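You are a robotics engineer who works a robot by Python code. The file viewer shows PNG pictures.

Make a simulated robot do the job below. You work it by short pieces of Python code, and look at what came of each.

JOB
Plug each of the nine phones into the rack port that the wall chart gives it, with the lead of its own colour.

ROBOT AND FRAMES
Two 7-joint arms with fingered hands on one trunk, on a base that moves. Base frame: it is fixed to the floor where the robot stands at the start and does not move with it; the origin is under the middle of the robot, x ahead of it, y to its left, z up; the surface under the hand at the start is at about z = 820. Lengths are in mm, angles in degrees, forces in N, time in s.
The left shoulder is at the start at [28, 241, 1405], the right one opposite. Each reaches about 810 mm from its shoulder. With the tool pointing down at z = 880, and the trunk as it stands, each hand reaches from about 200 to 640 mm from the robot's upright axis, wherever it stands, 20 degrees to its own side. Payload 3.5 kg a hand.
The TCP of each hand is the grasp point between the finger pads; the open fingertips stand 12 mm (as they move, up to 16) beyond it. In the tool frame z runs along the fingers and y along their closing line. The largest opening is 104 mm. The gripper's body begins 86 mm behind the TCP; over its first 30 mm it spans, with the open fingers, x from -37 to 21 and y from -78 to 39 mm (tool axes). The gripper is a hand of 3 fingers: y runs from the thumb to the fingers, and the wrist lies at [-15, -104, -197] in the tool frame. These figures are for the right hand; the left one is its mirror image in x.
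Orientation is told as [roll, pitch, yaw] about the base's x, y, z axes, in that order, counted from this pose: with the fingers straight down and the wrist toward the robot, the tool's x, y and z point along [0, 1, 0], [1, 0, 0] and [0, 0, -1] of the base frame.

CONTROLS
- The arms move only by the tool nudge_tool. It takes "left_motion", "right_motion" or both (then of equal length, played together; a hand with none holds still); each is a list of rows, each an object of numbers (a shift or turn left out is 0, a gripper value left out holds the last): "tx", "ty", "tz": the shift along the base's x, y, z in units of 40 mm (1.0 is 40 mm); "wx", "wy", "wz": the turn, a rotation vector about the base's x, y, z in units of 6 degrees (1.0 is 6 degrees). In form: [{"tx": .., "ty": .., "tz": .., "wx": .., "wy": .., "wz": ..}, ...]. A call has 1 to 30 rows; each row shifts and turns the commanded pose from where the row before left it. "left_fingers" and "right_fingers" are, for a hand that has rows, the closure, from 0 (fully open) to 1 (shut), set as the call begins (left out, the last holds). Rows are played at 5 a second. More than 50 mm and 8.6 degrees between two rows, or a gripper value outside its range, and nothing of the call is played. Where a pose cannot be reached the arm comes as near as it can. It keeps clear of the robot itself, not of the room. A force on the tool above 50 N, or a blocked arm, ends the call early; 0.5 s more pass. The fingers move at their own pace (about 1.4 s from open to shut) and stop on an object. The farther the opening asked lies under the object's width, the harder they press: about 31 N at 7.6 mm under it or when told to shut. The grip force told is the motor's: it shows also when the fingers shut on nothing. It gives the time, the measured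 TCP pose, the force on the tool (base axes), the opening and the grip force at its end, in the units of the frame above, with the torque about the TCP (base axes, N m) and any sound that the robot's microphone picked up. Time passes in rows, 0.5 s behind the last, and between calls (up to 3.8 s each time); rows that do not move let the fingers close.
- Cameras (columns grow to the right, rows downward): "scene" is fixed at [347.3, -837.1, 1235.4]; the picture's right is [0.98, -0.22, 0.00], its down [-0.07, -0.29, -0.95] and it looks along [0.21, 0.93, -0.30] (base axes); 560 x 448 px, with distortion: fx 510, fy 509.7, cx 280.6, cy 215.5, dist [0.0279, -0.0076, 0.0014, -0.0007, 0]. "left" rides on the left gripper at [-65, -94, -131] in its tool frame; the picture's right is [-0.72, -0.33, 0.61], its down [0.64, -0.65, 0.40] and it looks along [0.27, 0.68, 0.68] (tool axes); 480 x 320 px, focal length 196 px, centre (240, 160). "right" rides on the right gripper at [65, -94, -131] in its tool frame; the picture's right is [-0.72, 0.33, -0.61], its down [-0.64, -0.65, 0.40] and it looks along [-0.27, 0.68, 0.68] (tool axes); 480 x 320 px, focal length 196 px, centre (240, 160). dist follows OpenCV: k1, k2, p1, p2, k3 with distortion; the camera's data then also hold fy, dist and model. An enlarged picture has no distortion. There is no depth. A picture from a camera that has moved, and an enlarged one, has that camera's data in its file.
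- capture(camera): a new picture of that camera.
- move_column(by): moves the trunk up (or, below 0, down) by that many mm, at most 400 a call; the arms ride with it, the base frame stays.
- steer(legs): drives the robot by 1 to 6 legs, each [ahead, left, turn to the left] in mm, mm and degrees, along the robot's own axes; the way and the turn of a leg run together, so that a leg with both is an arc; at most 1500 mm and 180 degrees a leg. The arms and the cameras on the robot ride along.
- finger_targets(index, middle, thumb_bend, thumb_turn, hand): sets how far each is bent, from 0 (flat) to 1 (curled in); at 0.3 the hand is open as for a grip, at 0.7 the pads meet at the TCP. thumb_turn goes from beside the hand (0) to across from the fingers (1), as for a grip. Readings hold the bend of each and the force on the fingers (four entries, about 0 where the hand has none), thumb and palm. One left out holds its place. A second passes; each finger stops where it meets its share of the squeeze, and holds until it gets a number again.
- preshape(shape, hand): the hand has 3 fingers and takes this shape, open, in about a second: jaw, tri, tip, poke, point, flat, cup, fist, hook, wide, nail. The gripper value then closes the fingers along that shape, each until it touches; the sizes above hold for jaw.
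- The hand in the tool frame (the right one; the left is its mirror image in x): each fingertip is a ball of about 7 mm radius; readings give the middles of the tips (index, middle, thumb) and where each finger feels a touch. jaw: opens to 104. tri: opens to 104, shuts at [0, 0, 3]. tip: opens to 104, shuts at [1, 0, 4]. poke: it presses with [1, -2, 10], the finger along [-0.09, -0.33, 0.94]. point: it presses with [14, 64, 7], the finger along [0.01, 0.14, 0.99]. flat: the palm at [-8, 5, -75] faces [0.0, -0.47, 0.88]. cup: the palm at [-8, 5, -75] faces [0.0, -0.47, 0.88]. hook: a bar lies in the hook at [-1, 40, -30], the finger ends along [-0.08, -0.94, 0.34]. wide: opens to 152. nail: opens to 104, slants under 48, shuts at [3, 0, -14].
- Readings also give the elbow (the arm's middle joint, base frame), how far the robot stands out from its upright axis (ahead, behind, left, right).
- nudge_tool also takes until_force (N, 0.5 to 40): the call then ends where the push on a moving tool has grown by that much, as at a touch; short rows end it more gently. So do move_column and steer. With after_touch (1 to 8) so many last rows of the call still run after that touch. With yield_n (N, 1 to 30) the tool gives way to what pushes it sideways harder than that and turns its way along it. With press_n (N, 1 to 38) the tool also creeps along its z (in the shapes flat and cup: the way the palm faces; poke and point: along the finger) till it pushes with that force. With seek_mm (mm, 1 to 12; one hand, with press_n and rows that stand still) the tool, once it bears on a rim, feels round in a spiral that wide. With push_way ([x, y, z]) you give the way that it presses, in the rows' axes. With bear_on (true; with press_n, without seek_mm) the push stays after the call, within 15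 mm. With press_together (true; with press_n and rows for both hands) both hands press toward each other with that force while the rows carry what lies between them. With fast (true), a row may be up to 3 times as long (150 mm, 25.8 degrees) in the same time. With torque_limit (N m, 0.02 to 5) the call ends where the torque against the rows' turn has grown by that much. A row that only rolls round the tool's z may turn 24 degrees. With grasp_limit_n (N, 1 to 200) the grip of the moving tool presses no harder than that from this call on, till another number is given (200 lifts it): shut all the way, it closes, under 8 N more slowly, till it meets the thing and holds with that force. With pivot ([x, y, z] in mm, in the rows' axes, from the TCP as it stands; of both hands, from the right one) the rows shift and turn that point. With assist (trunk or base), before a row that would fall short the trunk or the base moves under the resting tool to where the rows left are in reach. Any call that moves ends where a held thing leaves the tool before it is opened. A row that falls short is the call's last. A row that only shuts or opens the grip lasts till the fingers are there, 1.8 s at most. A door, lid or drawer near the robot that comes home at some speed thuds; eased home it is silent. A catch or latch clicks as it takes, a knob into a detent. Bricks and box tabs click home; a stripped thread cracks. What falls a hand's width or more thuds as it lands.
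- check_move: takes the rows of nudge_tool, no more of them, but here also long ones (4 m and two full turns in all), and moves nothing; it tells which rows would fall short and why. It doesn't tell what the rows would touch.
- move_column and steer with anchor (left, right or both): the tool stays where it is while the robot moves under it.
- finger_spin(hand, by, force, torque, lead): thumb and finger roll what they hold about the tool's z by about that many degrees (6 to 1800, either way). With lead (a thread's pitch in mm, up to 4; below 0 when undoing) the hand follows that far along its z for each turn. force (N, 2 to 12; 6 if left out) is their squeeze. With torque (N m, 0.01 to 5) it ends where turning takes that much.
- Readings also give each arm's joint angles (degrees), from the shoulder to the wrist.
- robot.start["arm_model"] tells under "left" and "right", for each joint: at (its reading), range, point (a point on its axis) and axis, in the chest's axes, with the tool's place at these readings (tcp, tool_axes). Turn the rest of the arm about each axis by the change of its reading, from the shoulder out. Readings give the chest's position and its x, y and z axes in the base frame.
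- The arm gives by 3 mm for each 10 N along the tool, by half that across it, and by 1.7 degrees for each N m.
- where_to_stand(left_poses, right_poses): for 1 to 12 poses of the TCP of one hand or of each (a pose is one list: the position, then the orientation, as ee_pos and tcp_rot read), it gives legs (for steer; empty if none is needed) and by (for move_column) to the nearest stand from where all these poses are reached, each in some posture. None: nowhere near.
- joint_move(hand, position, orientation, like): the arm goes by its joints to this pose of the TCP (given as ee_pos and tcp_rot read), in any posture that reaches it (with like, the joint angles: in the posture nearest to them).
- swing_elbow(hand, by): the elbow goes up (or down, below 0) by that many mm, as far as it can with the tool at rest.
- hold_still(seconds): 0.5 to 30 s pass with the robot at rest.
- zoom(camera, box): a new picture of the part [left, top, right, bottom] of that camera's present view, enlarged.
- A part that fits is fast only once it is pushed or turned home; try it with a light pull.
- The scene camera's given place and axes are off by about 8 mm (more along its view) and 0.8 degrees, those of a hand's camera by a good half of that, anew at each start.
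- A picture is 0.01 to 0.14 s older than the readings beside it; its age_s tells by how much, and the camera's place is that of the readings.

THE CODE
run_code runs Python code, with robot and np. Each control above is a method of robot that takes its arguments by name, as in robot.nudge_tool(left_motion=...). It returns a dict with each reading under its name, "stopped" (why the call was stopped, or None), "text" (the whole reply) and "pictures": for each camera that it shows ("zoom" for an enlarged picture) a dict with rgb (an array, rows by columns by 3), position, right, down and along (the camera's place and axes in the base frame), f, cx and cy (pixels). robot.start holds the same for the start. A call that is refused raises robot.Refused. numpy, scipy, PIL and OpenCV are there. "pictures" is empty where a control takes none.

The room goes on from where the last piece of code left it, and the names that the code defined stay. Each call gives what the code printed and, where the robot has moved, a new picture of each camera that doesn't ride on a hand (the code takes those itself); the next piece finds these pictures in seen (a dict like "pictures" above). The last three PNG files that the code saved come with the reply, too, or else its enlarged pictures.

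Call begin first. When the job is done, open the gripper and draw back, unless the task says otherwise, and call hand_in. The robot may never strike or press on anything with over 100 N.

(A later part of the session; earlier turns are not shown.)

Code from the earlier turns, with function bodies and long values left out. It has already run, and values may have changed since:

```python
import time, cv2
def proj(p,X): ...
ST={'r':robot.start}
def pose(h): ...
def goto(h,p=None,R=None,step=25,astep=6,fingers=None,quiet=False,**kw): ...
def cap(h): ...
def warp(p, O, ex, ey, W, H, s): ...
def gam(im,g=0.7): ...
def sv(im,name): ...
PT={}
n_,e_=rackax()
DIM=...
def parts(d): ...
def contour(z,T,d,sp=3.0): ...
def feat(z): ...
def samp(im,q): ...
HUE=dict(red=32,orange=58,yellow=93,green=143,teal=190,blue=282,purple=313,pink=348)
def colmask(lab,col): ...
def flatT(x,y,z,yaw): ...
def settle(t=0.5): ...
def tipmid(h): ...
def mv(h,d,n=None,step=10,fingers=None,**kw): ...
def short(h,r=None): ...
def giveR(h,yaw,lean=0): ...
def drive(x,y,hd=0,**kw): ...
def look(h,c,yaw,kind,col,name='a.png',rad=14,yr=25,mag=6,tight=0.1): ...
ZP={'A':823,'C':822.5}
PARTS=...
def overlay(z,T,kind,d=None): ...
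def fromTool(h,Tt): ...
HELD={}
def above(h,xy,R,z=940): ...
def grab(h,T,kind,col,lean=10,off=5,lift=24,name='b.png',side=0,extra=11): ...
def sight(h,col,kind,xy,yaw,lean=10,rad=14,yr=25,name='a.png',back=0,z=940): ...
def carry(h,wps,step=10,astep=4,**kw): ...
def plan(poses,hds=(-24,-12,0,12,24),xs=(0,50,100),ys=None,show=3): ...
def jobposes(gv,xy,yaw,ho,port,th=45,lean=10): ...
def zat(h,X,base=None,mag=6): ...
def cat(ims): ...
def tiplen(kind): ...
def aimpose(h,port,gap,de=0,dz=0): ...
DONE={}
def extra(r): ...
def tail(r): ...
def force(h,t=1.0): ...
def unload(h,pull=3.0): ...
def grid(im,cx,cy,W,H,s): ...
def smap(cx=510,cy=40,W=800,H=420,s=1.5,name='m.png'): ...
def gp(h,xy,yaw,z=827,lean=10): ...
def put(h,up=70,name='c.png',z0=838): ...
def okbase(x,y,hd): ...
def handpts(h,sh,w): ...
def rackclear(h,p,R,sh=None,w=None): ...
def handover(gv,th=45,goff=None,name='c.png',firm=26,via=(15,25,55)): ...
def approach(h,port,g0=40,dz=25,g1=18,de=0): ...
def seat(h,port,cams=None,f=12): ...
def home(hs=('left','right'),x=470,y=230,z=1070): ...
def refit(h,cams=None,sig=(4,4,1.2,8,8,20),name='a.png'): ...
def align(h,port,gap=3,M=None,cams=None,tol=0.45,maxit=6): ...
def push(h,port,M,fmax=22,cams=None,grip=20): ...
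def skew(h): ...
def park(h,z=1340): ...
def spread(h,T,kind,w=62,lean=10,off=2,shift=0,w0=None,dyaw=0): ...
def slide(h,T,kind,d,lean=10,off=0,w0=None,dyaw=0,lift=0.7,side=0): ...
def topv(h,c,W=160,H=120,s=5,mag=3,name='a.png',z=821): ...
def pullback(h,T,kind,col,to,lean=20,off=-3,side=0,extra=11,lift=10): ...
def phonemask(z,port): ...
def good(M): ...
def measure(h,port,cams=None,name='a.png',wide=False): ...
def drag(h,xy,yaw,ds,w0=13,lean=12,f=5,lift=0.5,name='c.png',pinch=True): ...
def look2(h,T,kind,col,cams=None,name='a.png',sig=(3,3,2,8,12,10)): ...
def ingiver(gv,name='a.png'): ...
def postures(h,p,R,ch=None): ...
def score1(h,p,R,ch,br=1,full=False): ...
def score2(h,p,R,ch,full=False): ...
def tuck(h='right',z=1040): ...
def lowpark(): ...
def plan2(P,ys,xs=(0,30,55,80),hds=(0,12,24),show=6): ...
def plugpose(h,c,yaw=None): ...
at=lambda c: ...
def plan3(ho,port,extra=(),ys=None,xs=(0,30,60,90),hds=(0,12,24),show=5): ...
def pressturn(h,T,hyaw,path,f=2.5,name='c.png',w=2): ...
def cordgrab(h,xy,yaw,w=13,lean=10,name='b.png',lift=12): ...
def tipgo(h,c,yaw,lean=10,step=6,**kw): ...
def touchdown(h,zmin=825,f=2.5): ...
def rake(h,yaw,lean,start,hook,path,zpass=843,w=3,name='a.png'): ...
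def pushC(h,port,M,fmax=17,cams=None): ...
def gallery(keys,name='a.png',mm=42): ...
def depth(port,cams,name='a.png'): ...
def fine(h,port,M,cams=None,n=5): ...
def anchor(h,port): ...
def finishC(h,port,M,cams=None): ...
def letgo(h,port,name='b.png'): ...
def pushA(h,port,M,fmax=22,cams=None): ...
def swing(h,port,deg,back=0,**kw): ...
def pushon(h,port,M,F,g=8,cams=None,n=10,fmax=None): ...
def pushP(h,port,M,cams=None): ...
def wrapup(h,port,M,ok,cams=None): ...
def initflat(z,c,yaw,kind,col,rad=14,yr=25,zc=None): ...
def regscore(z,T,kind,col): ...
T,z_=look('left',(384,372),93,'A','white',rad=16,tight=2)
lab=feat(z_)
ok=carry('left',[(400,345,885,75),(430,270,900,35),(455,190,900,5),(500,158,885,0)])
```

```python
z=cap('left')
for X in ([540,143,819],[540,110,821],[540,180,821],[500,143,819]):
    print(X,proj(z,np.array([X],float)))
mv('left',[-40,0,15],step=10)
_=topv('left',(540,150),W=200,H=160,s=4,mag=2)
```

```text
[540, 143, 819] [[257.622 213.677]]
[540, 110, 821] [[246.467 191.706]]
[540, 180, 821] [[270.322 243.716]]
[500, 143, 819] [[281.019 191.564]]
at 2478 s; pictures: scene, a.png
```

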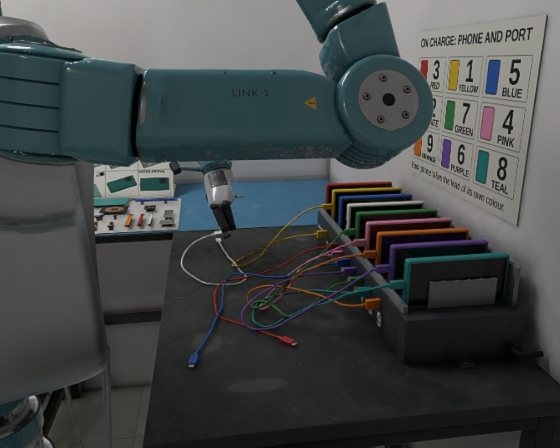

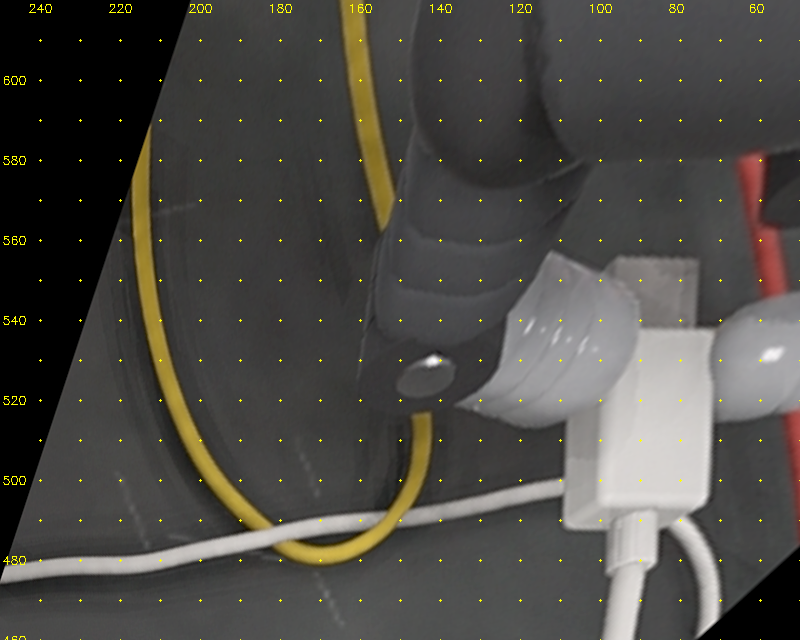

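```python
ok=carry('left',[(520,125,890,0),(548,120,872,0),(550,119,848,0)]); print(ok)
if ok: put('left',up=70)
```

```text
left [560.6, 117.3, 836.2] F [0.2, -0.2, -0.1] T [-0.04, 0.02, -0.01] w 11.9 gf 3.0 ff [3.3, 0.0, 0.0, 0.0, 3.3, 0.0] tips [-3.5, 11.1, -14.3] [-2.0, -15.7, -15.0] touch [[-3.3, 7.4, -14.0], None, [-2.6, -9.5, -15.1]] stop None []
True
put at [556.2 118.4 828.4]
at 2487 s; pictures: scene, c.png
```

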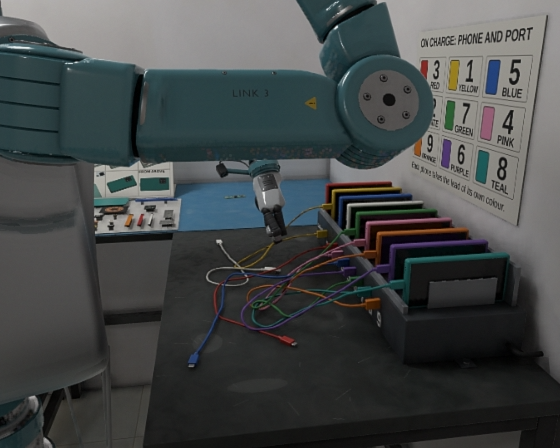

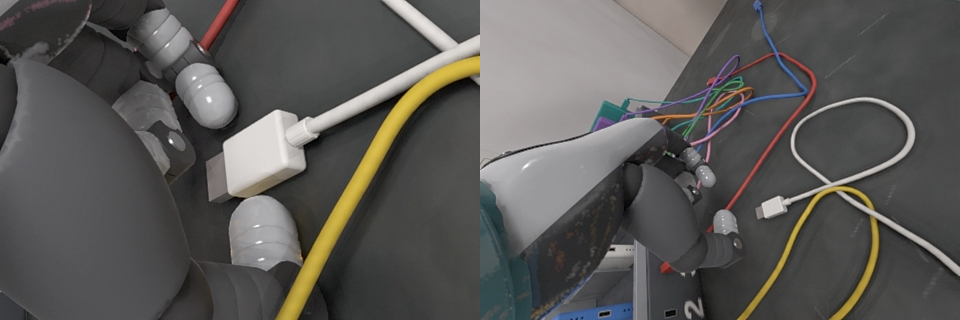

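```python
home(('left',))
st=plan3((590,130,-3),'A2',extra=[gp('right',(552,118),0)])
print(ST['r']['right_elbow'])
```

```text
(np.float64(25.9), 90, -150, 24, [28.0, 31.0, 33.0, 60.0, 56.0, 33.0])
(np.float64(24.7), 90, -175, 24, [31.0, 33.0, 27.0, 64.0, 60.0, 28.0])
(np.float64(23.2), 60, -75, 12, [29.0, 25.0, 26.0, 47.0, 41.0, 28.0])
(np.float64(22.9), 90, -125, 24, [25.0, 28.0, 38.0, 57.0, 53.0, 38.0])
(np.float64(22.5), 60, -175, 24, [26.0, 33.0, 25.0, 58.0, 67.0, 26.0])
[548.5, -366.9, 1190.6]
at 2492 s; pictures: scene
```

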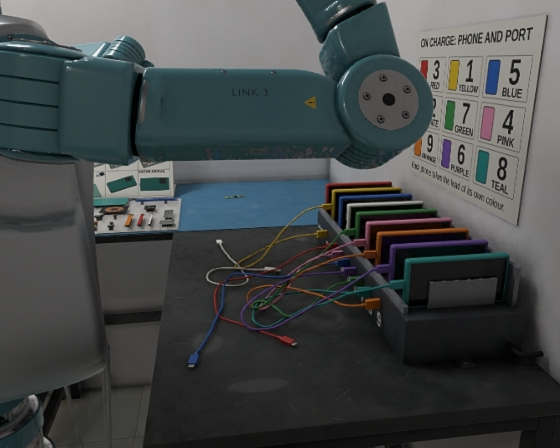

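```python
home(('right',))
T,ok=sight('right','white','A',(552,118),0,back=15,z=1000); print(ok)
```

```text
white A {'c': [549.8, 120.2, 823.0], 'yaw': -19.6, 'pitch_up': -1.8, 'roll': -0.1} 231 215 0.19
True
at 2499 s; pictures: scene, a.png
```

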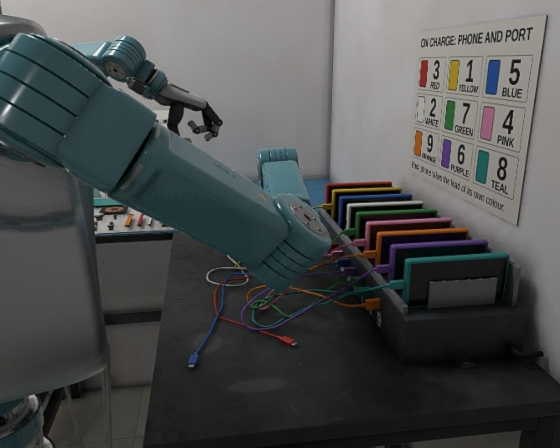

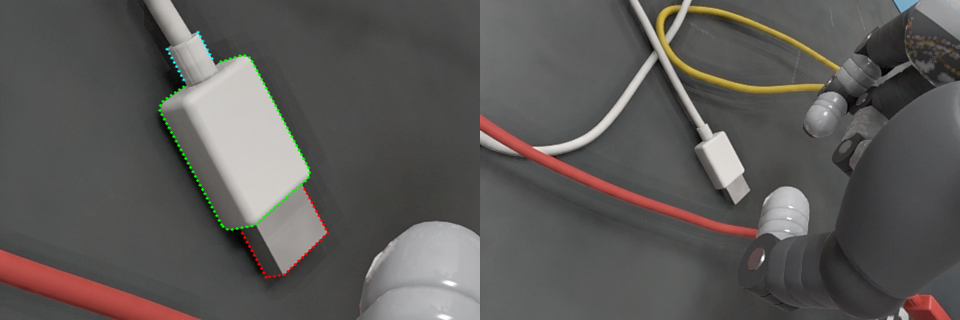

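```python
ok=grab('right',T,'A','white',off=5.5,lean=10); print(ok)
if ok:
    ok=carry('right',[(560,122,885,-10),(590,130,912,-3)]); print(ok)
    if ok: Tg=ingiver('right')
```

```text
tips at z 828.1 [[5.5, 15.7, -7.5], None, None] w 11.5
right [558.5, 116.2, 835.9] F [0.6, 0.2, -1.3] T [0.01, 0.0, 0.03] w 9.8 gf 2.9 ff [4.5, 0.0, 0.0, 0.0, 4.5, 0.1] tips [2.8, 12.3, -13.4] [3.2, -15.0, -15.1] touch [[3.0, 7.3, -13.8], None, [2.6, -8.9, -13.4]] stop None []
True
right [601.2, 131.9, 904.2] F [-0.1, 0.0, -0.5] T [0.02, -0.02, -0.02] w 9.8 gf 2.8 ff [4.4, 0.1, 0.0, 0.1, 4.5, 0.0] tips [2.8, 12.3, -13.4] [3.2, -15.0, -15.1] touch [[3.0, 6.7, -13.0], None, [2.2, -9.2, -14.2]] stop None []
True
in giver {'c': [592.4, 131.6, 913.1], 'yaw': -4.2, 'pitch_up': 0.8, 'roll': -19.6} 97 79 0.22 pinch at [ 3.5 -2.1  4.1]
at 2511 s; pictures: scene, b.png, a.png
```

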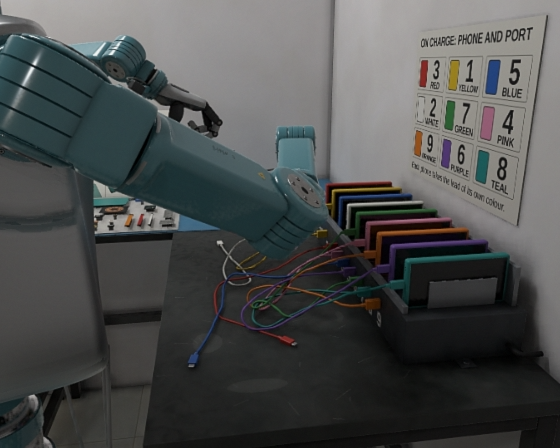

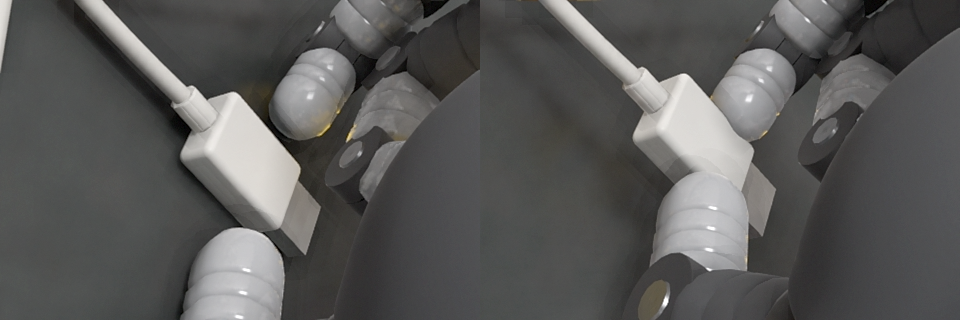

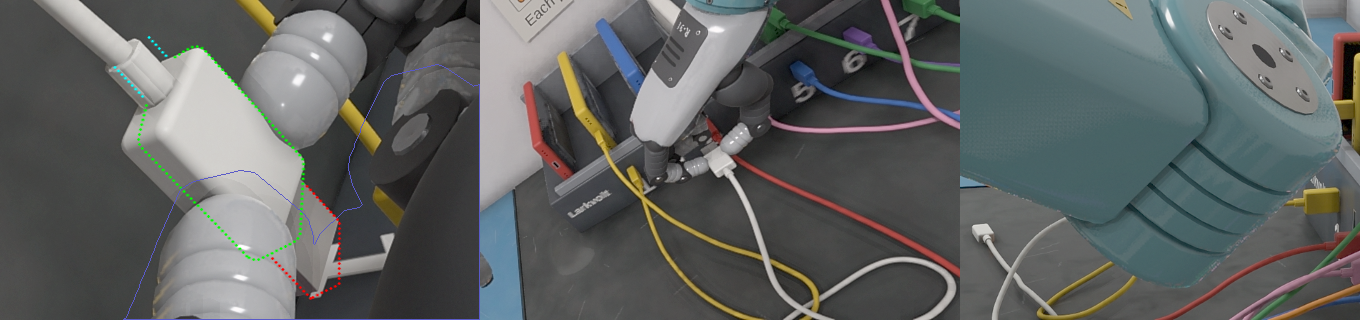

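```python
G=fromTool('right',HELD['right']['Tt']); z=zat('right',G[0]+G[1][:,0]*4); lab=feat(z)
for nm,(u,v_) in dict(top=(210,120),side=(165,165),rear=(140,125),relief=(135,70),index=(300,90),thumb=(230,240),thumb2=(260,210),shell=(315,220),table=(60,220)).items():
    print(nm,np.round(lab[v_-3:v_+4,u-3:u+4].mean((0,1)),1),np.round(lab[v_-3:v_+4,u-3:u+4].std((0,1)),1))
b=cv2.GaussianBlur(lab[...,2],(0,0),1.2)
sv(np.hstack([gam(z['rgb']),np.repeat(np.clip(128+b*25,0,255).astype(np.uint8)[...,None],3,2),np.repeat(np.clip(lab[...,0]*2.55,0,255).astype(np.uint8)[...,None],3,2)]),'a.png')
```

```text
top [86.2  0.2  2.2] [0.1 0.2 0.2]
side [46.5  0.3  1.9] [0.2 0.2 0.2]
rear [73.9  0.4  2.3] [0.3 0.3 0.3]
relief [66.4 -0.2  2.3] [5.8 0.1 0.2]
index [68.3  0.3 -1.3] [0.9 0.1 0.2]
thumb [68.9  0.1 -1.5] [2.1 0.2 0.2]
thumb2 [74.1  0.5 -1.6] [0.4 0.2 0.2]
shell [56.7  1.1  2.3] [1.7 0.2 0.2]
table [25.8 -0.6  0.7] [0.1 0.2 0.2]
at 2511 s; pictures: a.png
```

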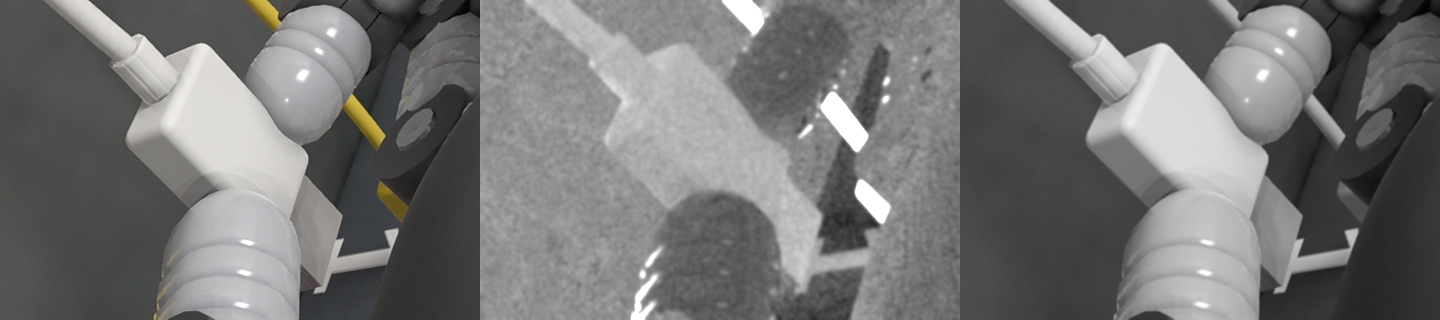

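```python
WH=dict(L=34,dL=10,b=0.2,db=1.3)
def colmask(lab,col):
    C=np.hypot(lab[...,1],lab[...,2]); hue=np.degrees(np.arctan2(lab[...,2],lab[...,1]))
    if col=='white': return np.clip((lab[...,0]-WH['L'])/WH['dL'],0,1)*np.clip((10-C)/3,0,1)*np.clip((lab[...,2]-WH['b'])/WH['db'],0,1)
    dh=abs((hue-HUE[col]+180)%360-180); return np.clip((C-9)/6,0,1)*np.clip((22-dh)/6,0,1)
def edges(z,T,d,col,rg):
    lab=feat(z); out=[]; ts=np.arange(-rg-3,rg+3.01,0.5)
    for k,(i0,i1,f,q,nrm) in enumerate(contour(z,T,d)):
        if len(q)==0: continue
        Q=q[:,None]+nrm[:,None]*ts[None,:,None]; pr=samp(lab,Q); cm=colmask(pr,col)
        C=np.hypot(pr[...,1],pr[...,2]); g=np.zeros(pr.shape[:2])
        if k!=1 and col!='white':
            g[:,2:-2]=C[:,:-4]-C[:,4:]; g[:,6:-6]*=cm[:,:-12]*(1-cm[:,12:]); thr=4
        elif k!=1:
            g[:,2:-2]=0.7*np.maximum(pr[:,:-4,0]-pr[:,4:,0],0)+3*np.clip(pr[:,:-4,2]-pr[:,4:,2],0,4); g[:,6:-6]*=cm[:,:-12]*(1-0.8*cm[:,12:]); thr=3.5
        else:
            g[:,2:-2]=abs(pr[:,:-4,0]-pr[:,4:,0]); g[:,6:-6]*=np.clip((16-C[:,:-12])/4,0,1); thr=3
        g[:,:6]=0; g[:,-6:]=0
        gs=np.minimum(g,25+0.1*g)*np.exp(-0.5*(ts/(rg*1.0))**2); j=gs.argmax(1); ar=np.arange(len(j)); gm=g[ar,j]
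        j=np.clip(j,1,len(ts)-2); den=g[ar,j-1]-2*g[ar,j]+g[ar,j+1]; off=np.clip(np.where(den<-1e-6,0.5*(g[ar,j-1]-g[ar,j+1])/np.minimum(den,-1e-6),0),-1,1)
        t=ts[j]+off*0.5; h,w=lab.shape[:2]
        ok=(gm>thr)&(q[:,0]>4)&(q[:,0]<w-4)&(q[:,1]>4)&(q[:,1]<h-4)
        if z.get('occ') is not None: ok&=samp(z['occ'],q[:,None])[:,0]<0.5
        out.append((k,i0[ok],i1[ok],f[ok],(q+nrm*t[:,None])[ok],nrm[ok]))
    return out
Tg=ingiver('right')
zl=zat('left',Tg[0],mag=6); ll=feat(zl)
sv(cat([gam(zl['rgb']),np.repeat((colmask(ll,'white')*255).astype(np.uint8)[...,None],3,2),np.repeat((colmask(lab,'white')*255).astype(np.uint8)[...,None],3,2)]),'b.png')
```

```text
in giver {'c': [592.4, 131.5, 911.7], 'yaw': -3.4, 'pitch_up': 0.3, 'roll': -3.6} 148 138 0.19 pinch at [ 3.4 -1.   6. ]
at 2511 s; pictures: a.png, b.png
```

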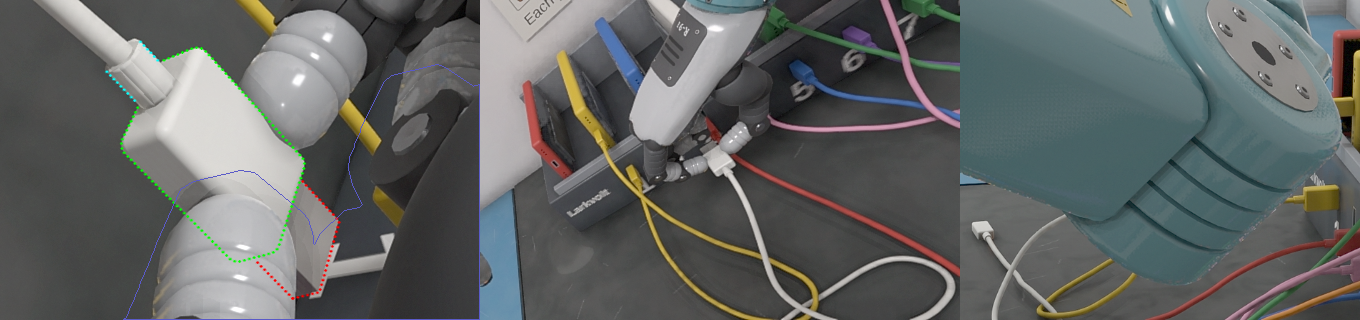

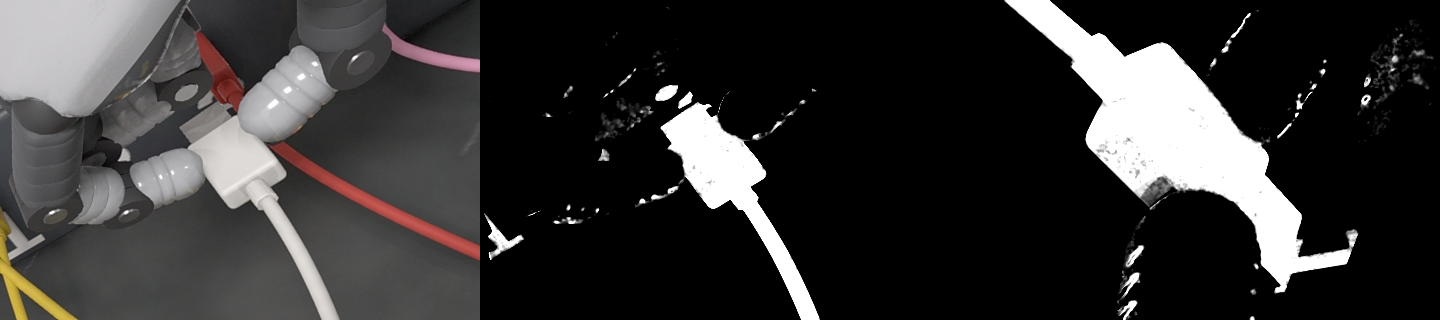

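```python
handover('right')
```

```text
in giver {'c': [592.4, 131.6, 911.6], 'yaw': -3.4, 'pitch_up': 0.4, 'roll': -3.7} 149 139 0.18 pinch at [ 3.4 -1.   6. ]
approach error [-0.4  0.6  0.3] None
in receiver {'c': [591.1, 130.0, 912.0], 'yaw': -3.9, 'pitch_up': 2.0, 'roll': -3.5} 115 104 0.27 pinch at [-4.8  1.8  0.8] grip 7.9
at 2532 s; pictures: scene, c.png
```

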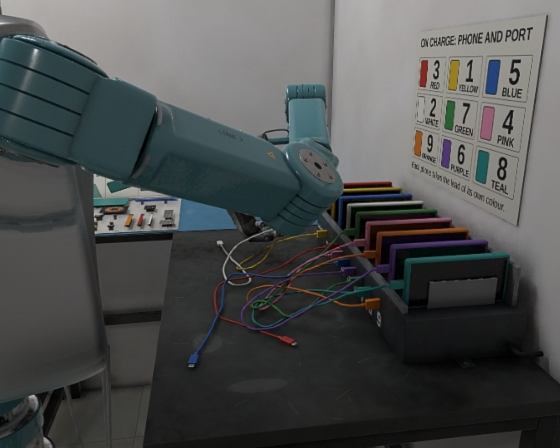

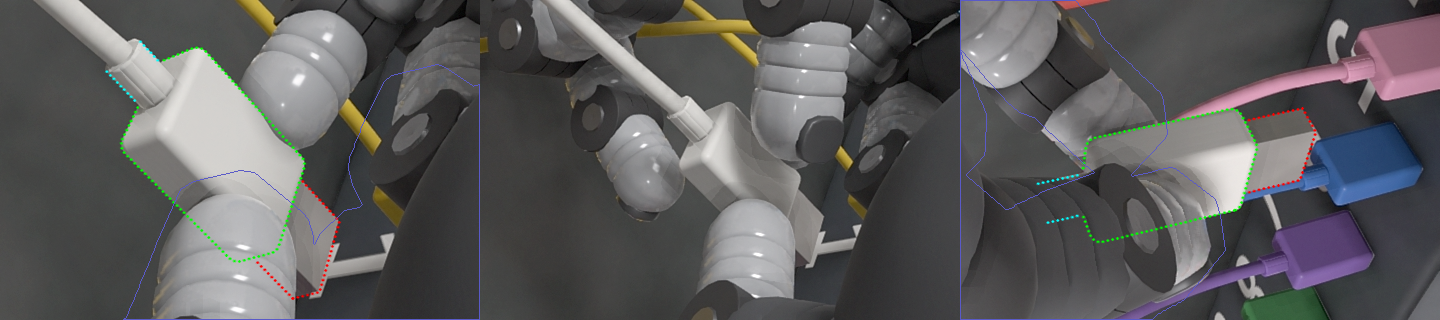

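```python
p=pose('right')[0]; goto('right',[p[0]-20,p[1]-60,1050],None,step=30,quiet=True); park('right')
def plugclear(h,p,R,w=None):
    P,r=handpts(h,ST['r'][h+'_shape'],ST['r'][h+'_grip_width'] if w is None else w); X=p+P@R.T; out={}
    for k in DONE:
        A=k[0]=='A'; hb=np.array([12.2,4.2,8.2]) if A else np.array([11.2,3.7,6.2]); c=PT[k]-n_*hb[0]; D=X-c
        q=np.abs(np.stack([D@n_,D@e_,D[:,2]],1))-hb; d=np.linalg.norm(np.maximum(q,0),axis=1)-r
        c2=PT[k]-n_*(2*hb[0]+8); D=X-c2; q=np.abs(np.stack([D@n_,D@e_,D[:,2]],1))-[8,2.8,2.8]; d2=np.linalg.norm(np.maximum(q,0),axis=1)-r
        if min(d.min(),d2.min())<30: out[k]=(round(float(d.min()),1),round(float(d2.min()),1))
    return out
print(plugclear('left',*aimpose('left','A2',-10)),plugclear('left',*aimpose('left','A2',-10),w=19))
```

```text
elbow [542.2, -417.4, 1215.2]
{'A1': (13.9, 7.4), 'Cyellow': (32.2, 22.9), 'A3': (14.9, 16.0)} {'A1': (6.5, 7.4), 'Cyellow': (32.2, 22.9), 'A3': (6.8, 9.5)}
at 2537 s; pictures: scene
```

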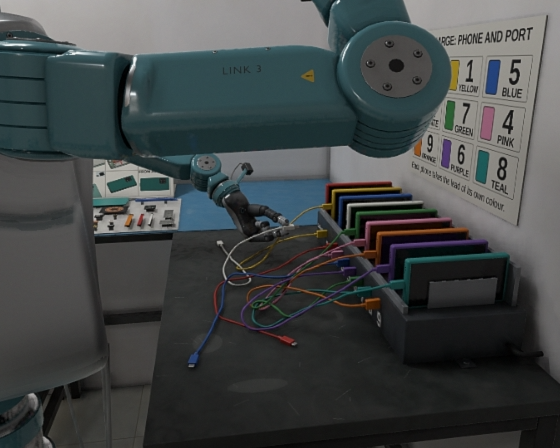

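```python
approach('left','A2',dz=30)
M=measure('left','A2',wide=True)
X=PT['A2']-n_*30; zs=zat('scene',X); ls=feat(zs)
sv(cat([gam(zs['rgb'],0.6),np.repeat((colmask(ls,'white')*255).astype(np.uint8)[...,None],3,2)]),'b.png')
u=proj(zs,np.array([M['T'][0]+M['T'][1][:,0]*8]))[0]; print(u,ls[int(u[1]),int(u[0])])
```

```text
clear 9.7 [65.7, 11.5, -84.9, 78.1, 3.5, -81.9, 153.9] True
{'gap': 20.0, 'right': 1.3, 'up': -0.9, 'yaw': -3.3, 'pitch': 0.4, 'roll': 0.4} 167 151 0.24 pinch [-4.3  2.6 -1.4] [([-1.2, -1.1, -2.0], ['A2', 'Cblue', 'Cwhite'])]
[269.511 226.424] [36.422  0.445  2.764]
at 2543 s; pictures: scene, a.png, b.png
```

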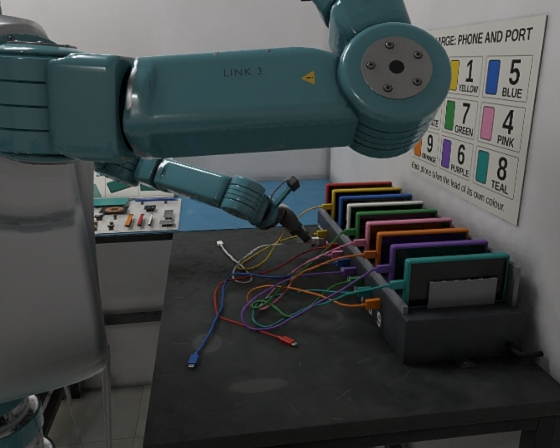

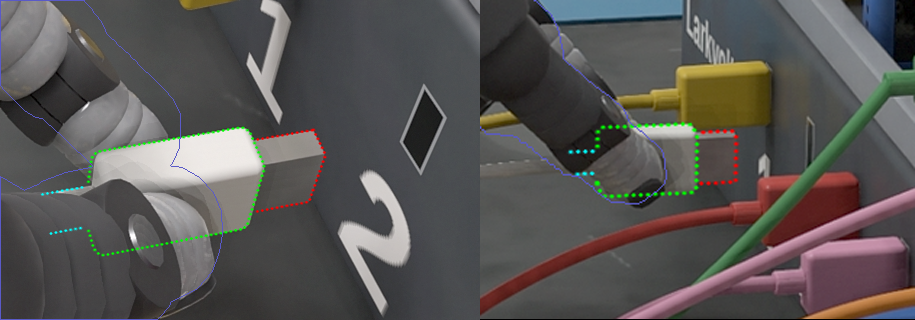

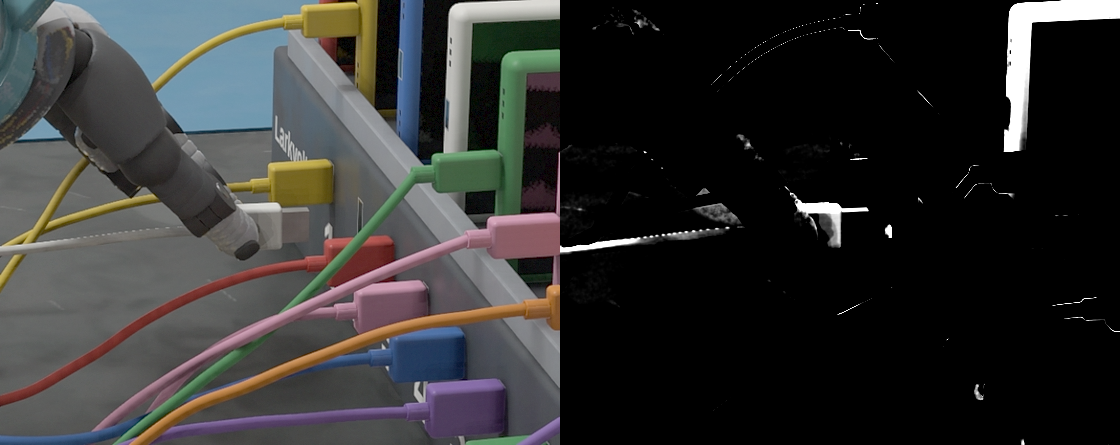

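```python
M,ok=align('left','A2',M=M,tol=0.6,maxit=4); M,ok=fine('left','A2',M); print(ok)
```

```text
{'gap': 4.6, 'right': -2.3, 'up': -1.0, 'yaw': -0.7, 'pitch': 0.3, 'roll': -0.6} 152 146 0.26 pinch [-6.3  0.7 -1. ] [([-0.2, -2.6, -0.5], ['A2', 'Cblue', 'Cwhite'])]
{'gap': 2.9, 'right': 0.3, 'up': -0.2, 'yaw': 0.0, 'pitch': -0.5, 'roll': -0.0} 180 154 0.33 pinch [-5.2  1.8  0.4] [([-0.5, -1.4, -1.7], ['A2', 'Cblue', 'Cwhite'])]
True
at 2545 s; pictures: scene, a.png
```

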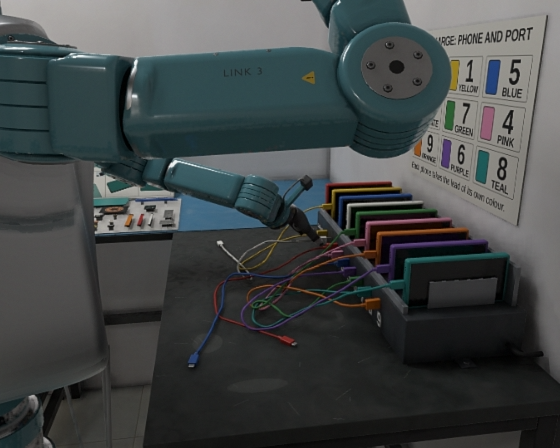

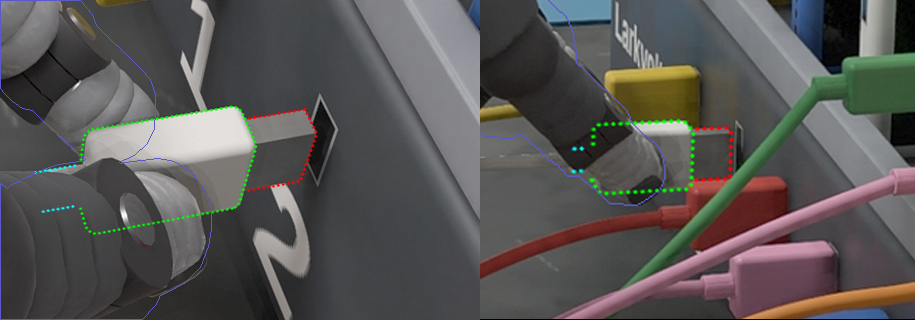

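```python
settle(0.5); M=measure('left','A2',wide=True); M,ok=fine('left','A2',M); print(ok)
if ok:
    M,ok=pushP('left','A2',M); print(ok)
```

```text
{'gap': 3.0, 'right': 0.3, 'up': -0.2, 'yaw': -0.2, 'pitch': -0.3, 'roll': 0.1} 165 148 0.35 pinch [-5.1  2.   0.3] [([-0.5, -1.4, -1.8], ['A2', 'Cblue', 'Cwhite'])]
True
{'gap': -1.3, 'right': -0.5, 'up': -0.6, 'yaw': 2.9, 'pitch': -3.1, 'roll': 0.2} 145 107 0.54 pinch [-4.6  2.8 -1.8] [([-0.4, -2.1, -1.1], ['Cblue', 'Cwhite'])]
[-2.8 -1.4 -0.1]
{'gap': -2.9, 'right': 0.2, 'up': 0.1, 'yaw': 1.2, 'pitch': -1.1, 'roll': 0.3} 114 103 0.22 pinch [-4.   2.  -0.9] [([-2.1, -1.6, -1.4], ['Cblue', 'Cwhite'])]
{'gap': -4.4, 'right': 0.3, 'up': 0.0, 'yaw': -2.0, 'pitch': -0.7, 'roll': 0.3} 112 96 0.31 pinch [-3.8  2.7 -2. ] [([-0.7, -3.8, -1.7], ['Cblue', 'Cwhite'])]
{'gap': -5.0, 'right': 0.3, 'up': 0.3, 'yaw': -3.4, 'pitch': -1.7, 'roll': 0.6} 127 109 0.42 pinch [-3.8  1.3  0.9] [([-0.5, -1.3, -0.7], ['Cblue', 'Cwhite'])]
{'gap': -5.9, 'right': -0.0, 'up': -0.1, 'yaw': -5.1, 'pitch': -0.4, 'roll': 0.7} 118 103 0.29 pinch [-2.6  1.8  0.5] [([-0.9, -1.7, -0.1], ['Cblue', 'Cwhite'])]
forces [[-5.2, -0.7, -0.2, 8, [-1.7, -1.1, 2.1]], [-7.3, -1.5, 0.1, 12, [-1.7, -1.7, 1.6]], [-10.2, -1.2, -0.3, 12, [-1.7, -1.0, 1.8]], [-13.6, 0.1, 0.4, 12, [-2.5, -1.2, 1.8]], 'swing 3.1', [-8.8, 0.0, 0.1, 16, [-0.7, -0.5, 1.8], 'heard: snap']] snap True
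seat [-12.3  -0.3   0.1]
{'gap': -10.3, 'right': 0.1, 'up': -0.0, 'yaw': -0.8, 'pitch': 0.4, 'roll': -0.9} 75 65 0.2 pinch [-3.5  2.1  0.2] [([-0.7, -1.4, -0.9], ['Cblue', 'Cwhite'])]
True
at 2558 s; pictures: scene, a.png
```

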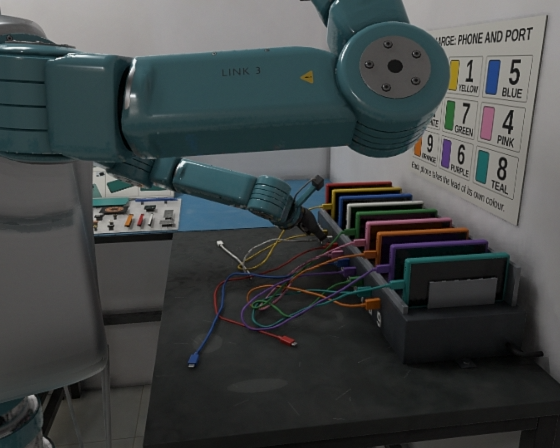

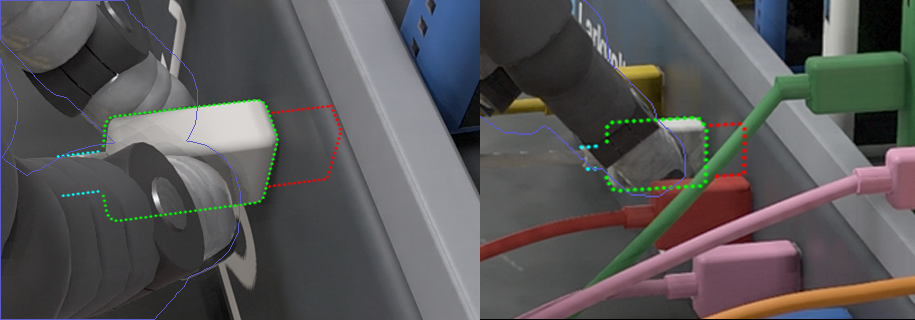

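```python
if wrapup('left','A2',M,ok):
    home(('left',)); smap()
print(DONE)
```

```text
light pull [ 2.6 -1.5  0.7]
{'gap': -10.2, 'right': 0.2, 'up': 0.3, 'yaw': 1.3, 'pitch': 1.7, 'roll': -1.1} 59 49 0.36 pinch [-3.5  3.4  1.9] [([-1.5, -1.7, -1.1], ['Cblue', 'Cwhite'])]
left [675.1, 154.3, 871.4] F [0.1, -0.8, -0.4] T [-0.01, -0.04, 0.01] w 21.1 gf 0.2 ff [0.0, 0.0, 0.0, 0.0, 0.0, 0.1] tips [0.4, 16.3, 3.2] [0.2, -18.0, 3.1] touch None stop None []
left [627.2, 152.5, 946.0] F [0.4, 0.2, 0.7] T [0.0, 0.01, 0.0] w 21.0 gf 0.1 ff [0.0, 0.0, 0.1, 0.1, 0.1, 0.0] tips [-0.4, 15.6, 3.9] [0.2, -18.0, 3.1] touch None stop None []
{'A1': 'yellow', 'A7': 'green', 'A8': 'teal', 'Cyellow': 'yellow', 'A4': 'pink', 'Corange': 'orange', 'A9': 'orange', 'A5': 'blue', 'Cteal': 'teal', 'Cgreen': 'green', 'A6': 'purple', 'Cpurple': 'purple', 'Cpink': 'pink', 'A3': 'red', 'A2': 'white'}
at 2573 s; pictures: scene, b.png, m.png
```

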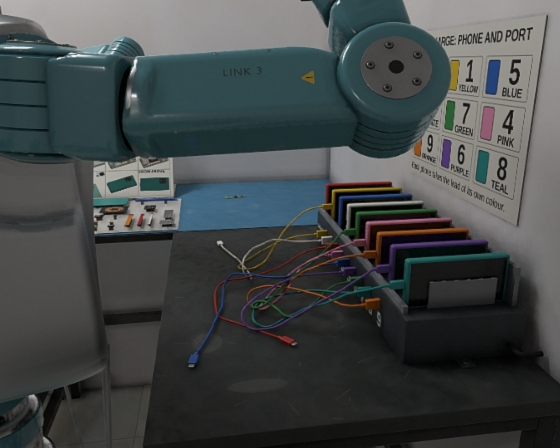

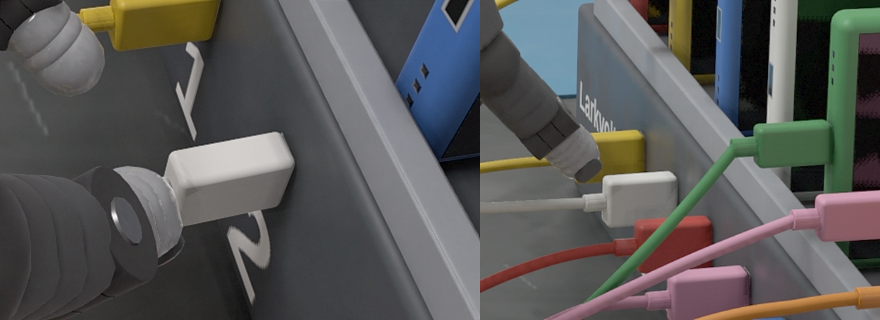

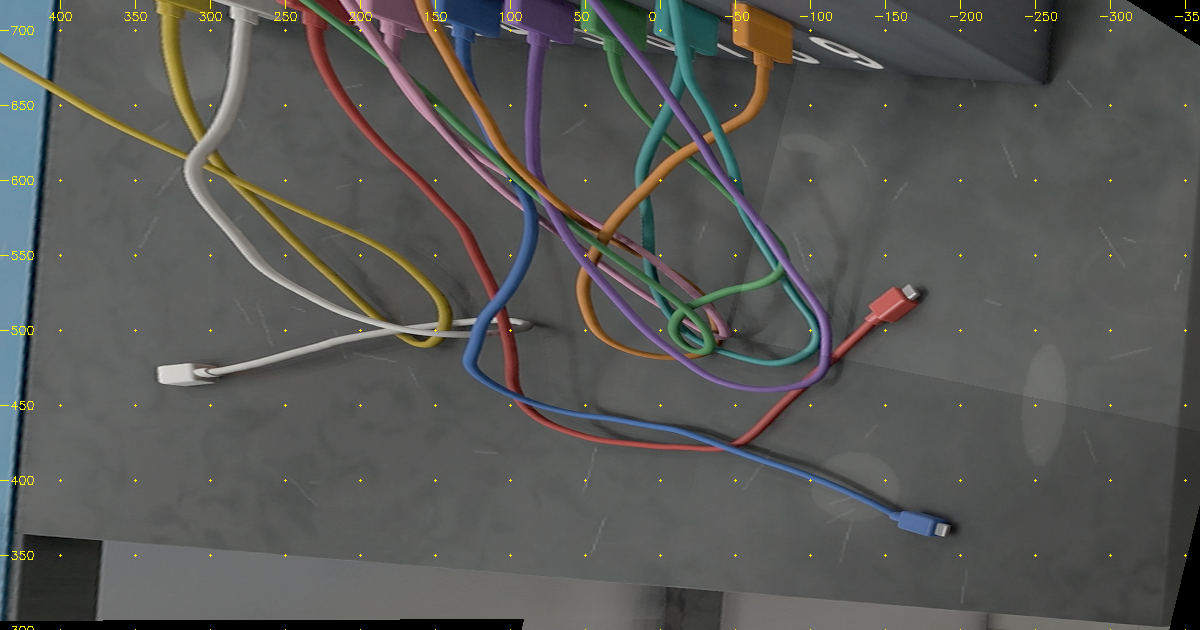

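```python
R=giveR('left',90,10); above('left',np.array([470,250,823.]),R,980)
z=cap('left'); 
im=topv('left',(500,220),W=300,H=220,s=3.5,mag=1.5)
sv(cat([gam(z['rgb']),gam(zat('left',np.array([470,315,823.]),mag=6)['rgb'])]),'b.png')
```

```text
at 2575 s; pictures: scene, a.png, b.png
```

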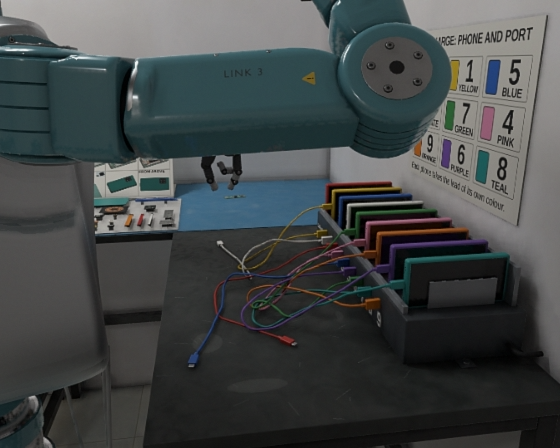

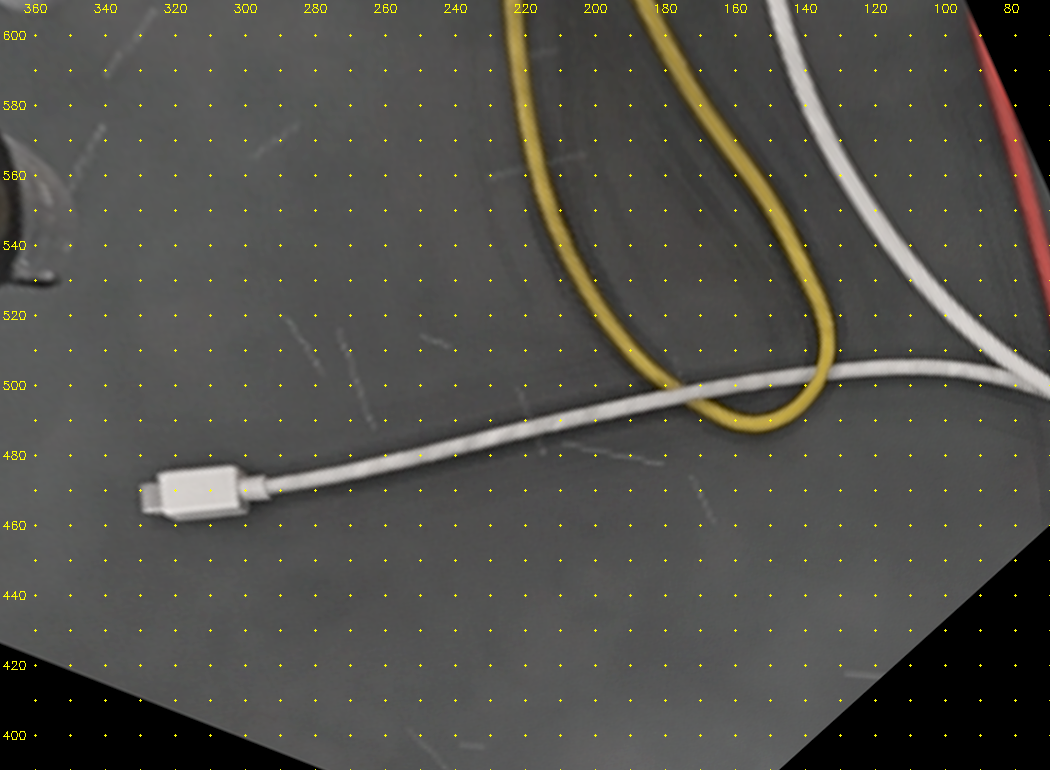

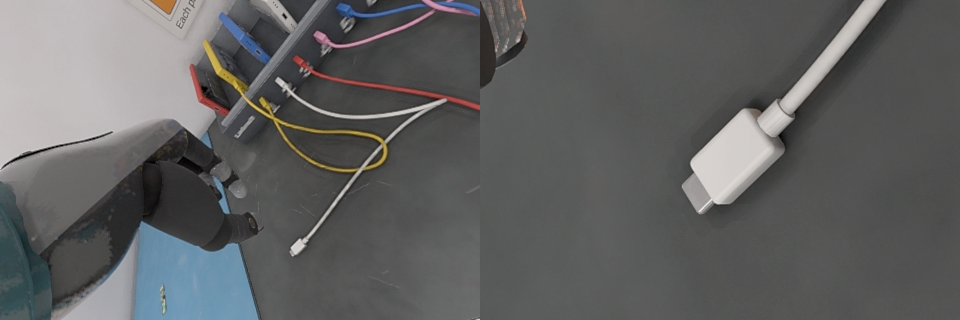

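```python
T,ok=sight('left','white','C',(469,312),97,back=15,z=960); print(ok)
if ok:
    ok=grab('left',T,'C','white',off=4,lean=10); print(ok)
```

```text
white C {'c': [468.3, 310.6, 822.5], 'yaw': 95.4, 'pitch_up': -0.8, 'roll': 0.4} 137 134 0.29
True
tips at z 827.0 [[-6.0, 13.1, -7.2], None, None] w 8.9
left [468.8, 319.4, 836.2] F [0.6, 0.9, 0.5] T [-0.03, 0.0, 0.0] w 8.0 gf 3.7 ff [2.5, 0.0, 0.0, 0.1, 2.5, 0.0] tips [-2.6, 10.0, -14.7] [-2.2, -12.8, -14.6] touch [[-1.9, 4.5, -11.5], None, [-2.5, -6.9, -12.8]] stop None []
True
at 2588 s; pictures: scene, a.png, b.png
```

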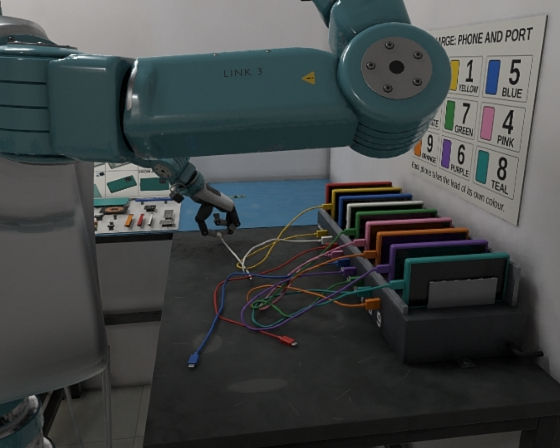

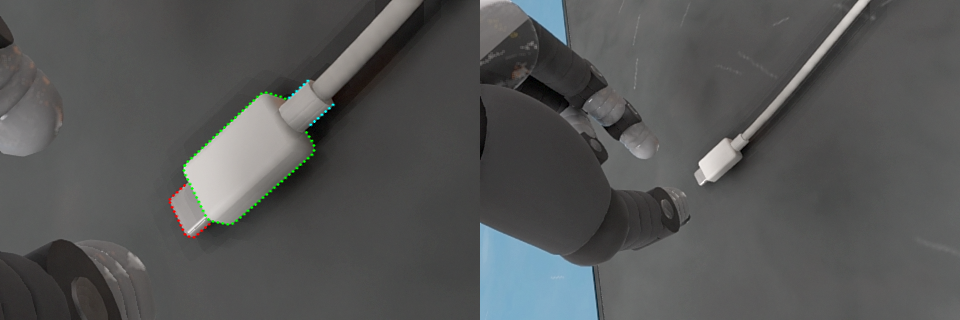

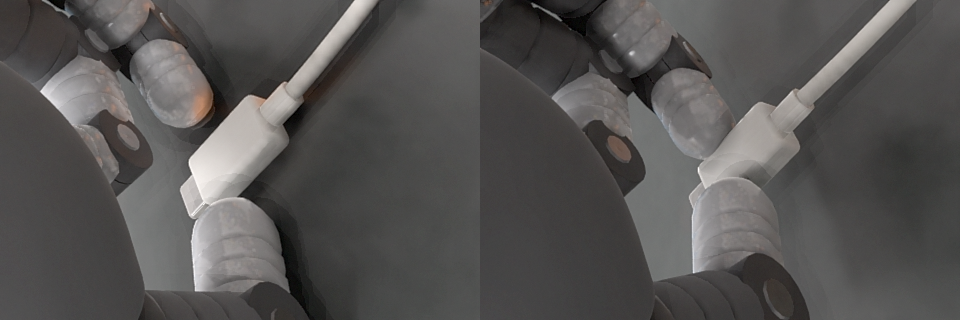

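```python
ok=carry('left',[(500,305,858,60),(535,290,858,20),(558,272,856,-8),(558,272,846,-8)]); print(ok)
if ok: put('left',up=80); _=topv('left',(540,230),W=200,H=160,s=4,mag=2)
```

```text
left hand would fall short: row 24, 25, 26 (row 24: the arm is stretched; short by 3.0 mm and 2.0 degrees; the last pose is in reach with the trunk moved by -150.0 mm; with assist the robot looks for a place from which the rows are in reach)
left fingertips at the last pose, as now bent (base frame): [[560.0, 260.0, 850.0], [566.0, 272.0, 892.0], [564.0, 283.0, 851.0]]
Traceback (most recent call last):
  File "code256", line 1, in <module>
    ok=carry('left',[(500,305,858,60),(535,290,858,20),(558,272,856,-8),(558,272,846,-8)]); print(ok)
  File "code45", line 7, in carry
    if not t.startswith('every'): print(t); raise RuntimeError('reach')
                                            ^^^^^^^^^^^^^^^^^^^^^^^^^^^
RuntimeError: reach
at 2588 s; pictures: scene
```

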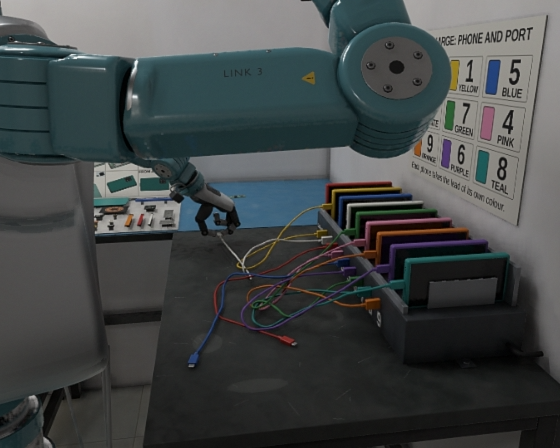

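```python
J=jobposes('right',(555,272),10,(570,215,-3),'Cwhite')
st=plan([gp('left',(468,311),95,z=850),gp('left',(555,272),-8),gp('right',(555,272),10)]+J[1:4],hds=(0,12,24),xs=(30,60,90,110),show=6)
st2=plan3((590,100,-3),'Cwhite')
```

```text
(np.float64(27.6), 30, 125, 12, [32.0, 35.0, 32.0, 48.0, 39.0, 37.0])
(np.float64(23.1), 90, 25, 24, [28.0, 32.0, 37.0, 48.0, 47.0, 41.0])
(np.float64(22.7), 90, 75, 24, [28.0, 31.0, 47.0, 39.0, 45.0, 37.0])
(np.float64(22.6), 90, 100, 24, [29.0, 29.0, 51.0, 35.0, 43.0, 36.0])
(np.float64(22.6), 90, 50, 24, [28.0, 32.0, 42.0, 43.0, 45.0, 39.0])
(np.float64(22.4), 30, 100, 12, [31.0, 34.0, 27.0, 43.0, 44.0, 37.0])
(np.float64(21.0), 60, -200, 24, [24.0, 25.0, 26.0, 58.0, 66.0])
(np.float64(20.3), 90, -200, 24, [28.0, 23.0, 28.0, 63.0, 59.0])
(np.float64(19.6), 90, -225, 24, [30.0, 25.0, 22.0, 64.0, 64.0])
(np.float64(18.0), 60, -175, 24, [21.0, 23.0, 32.0, 57.0, 63.0])
(np.float64(17.3), 90, -175, 24, [25.0, 20.0, 34.0, 60.0, 55.0])
at 2588 s; pictures: none, as the robot has not moved
```

```python
drive(90,25,24,anchor='left'); short('left')
ok=carry('left',[(500,305,858,60),(535,290,858,20),(556,272,856,-8),(556,272,846,-8)]); print(ok)
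if ok: put('left',up=80); _=topv('left',(540,230),W=200,H=160,s=4,mag=2)
```

```text
base [91.796 30.043 24.401] [88.3, 29.9, 24.6] [519.0, 240.0, 455.0, 504.0]
left [469.4, 321.3, 836.7] F [0.6, 0.1, 0.1] T [0.01, 0.0, 0.03] w 8.0 gf 3.6 ff [2.3, 0.0, 0.0, 0.1, 2.4, 0.1] tips [-2.6, 10.0, -14.7] [-2.1, -14.1, -14.7] touch [[-3.0, 4.9, -12.7], None, [-3.3, -7.5, -13.3]] stop None []
left [565.6, 271.0, 834.6] F [-0.3, -0.6, 0.1] T [0.02, -0.01, 0.02] w 7.9 gf 2.7 ff [2.3, 0.0, 0.1, 0.0, 2.1, 0.0] tips [-2.6, 10.0, -14.7] [-2.1, -14.1, -14.7] touch [[-3.0, 4.0, -13.8], None, [-3.1, -8.1, -12.8]] stop None []
True
put at [561.1 271.6 828.3]
at 2605 s; pictures: scene, c.png, a.png
```

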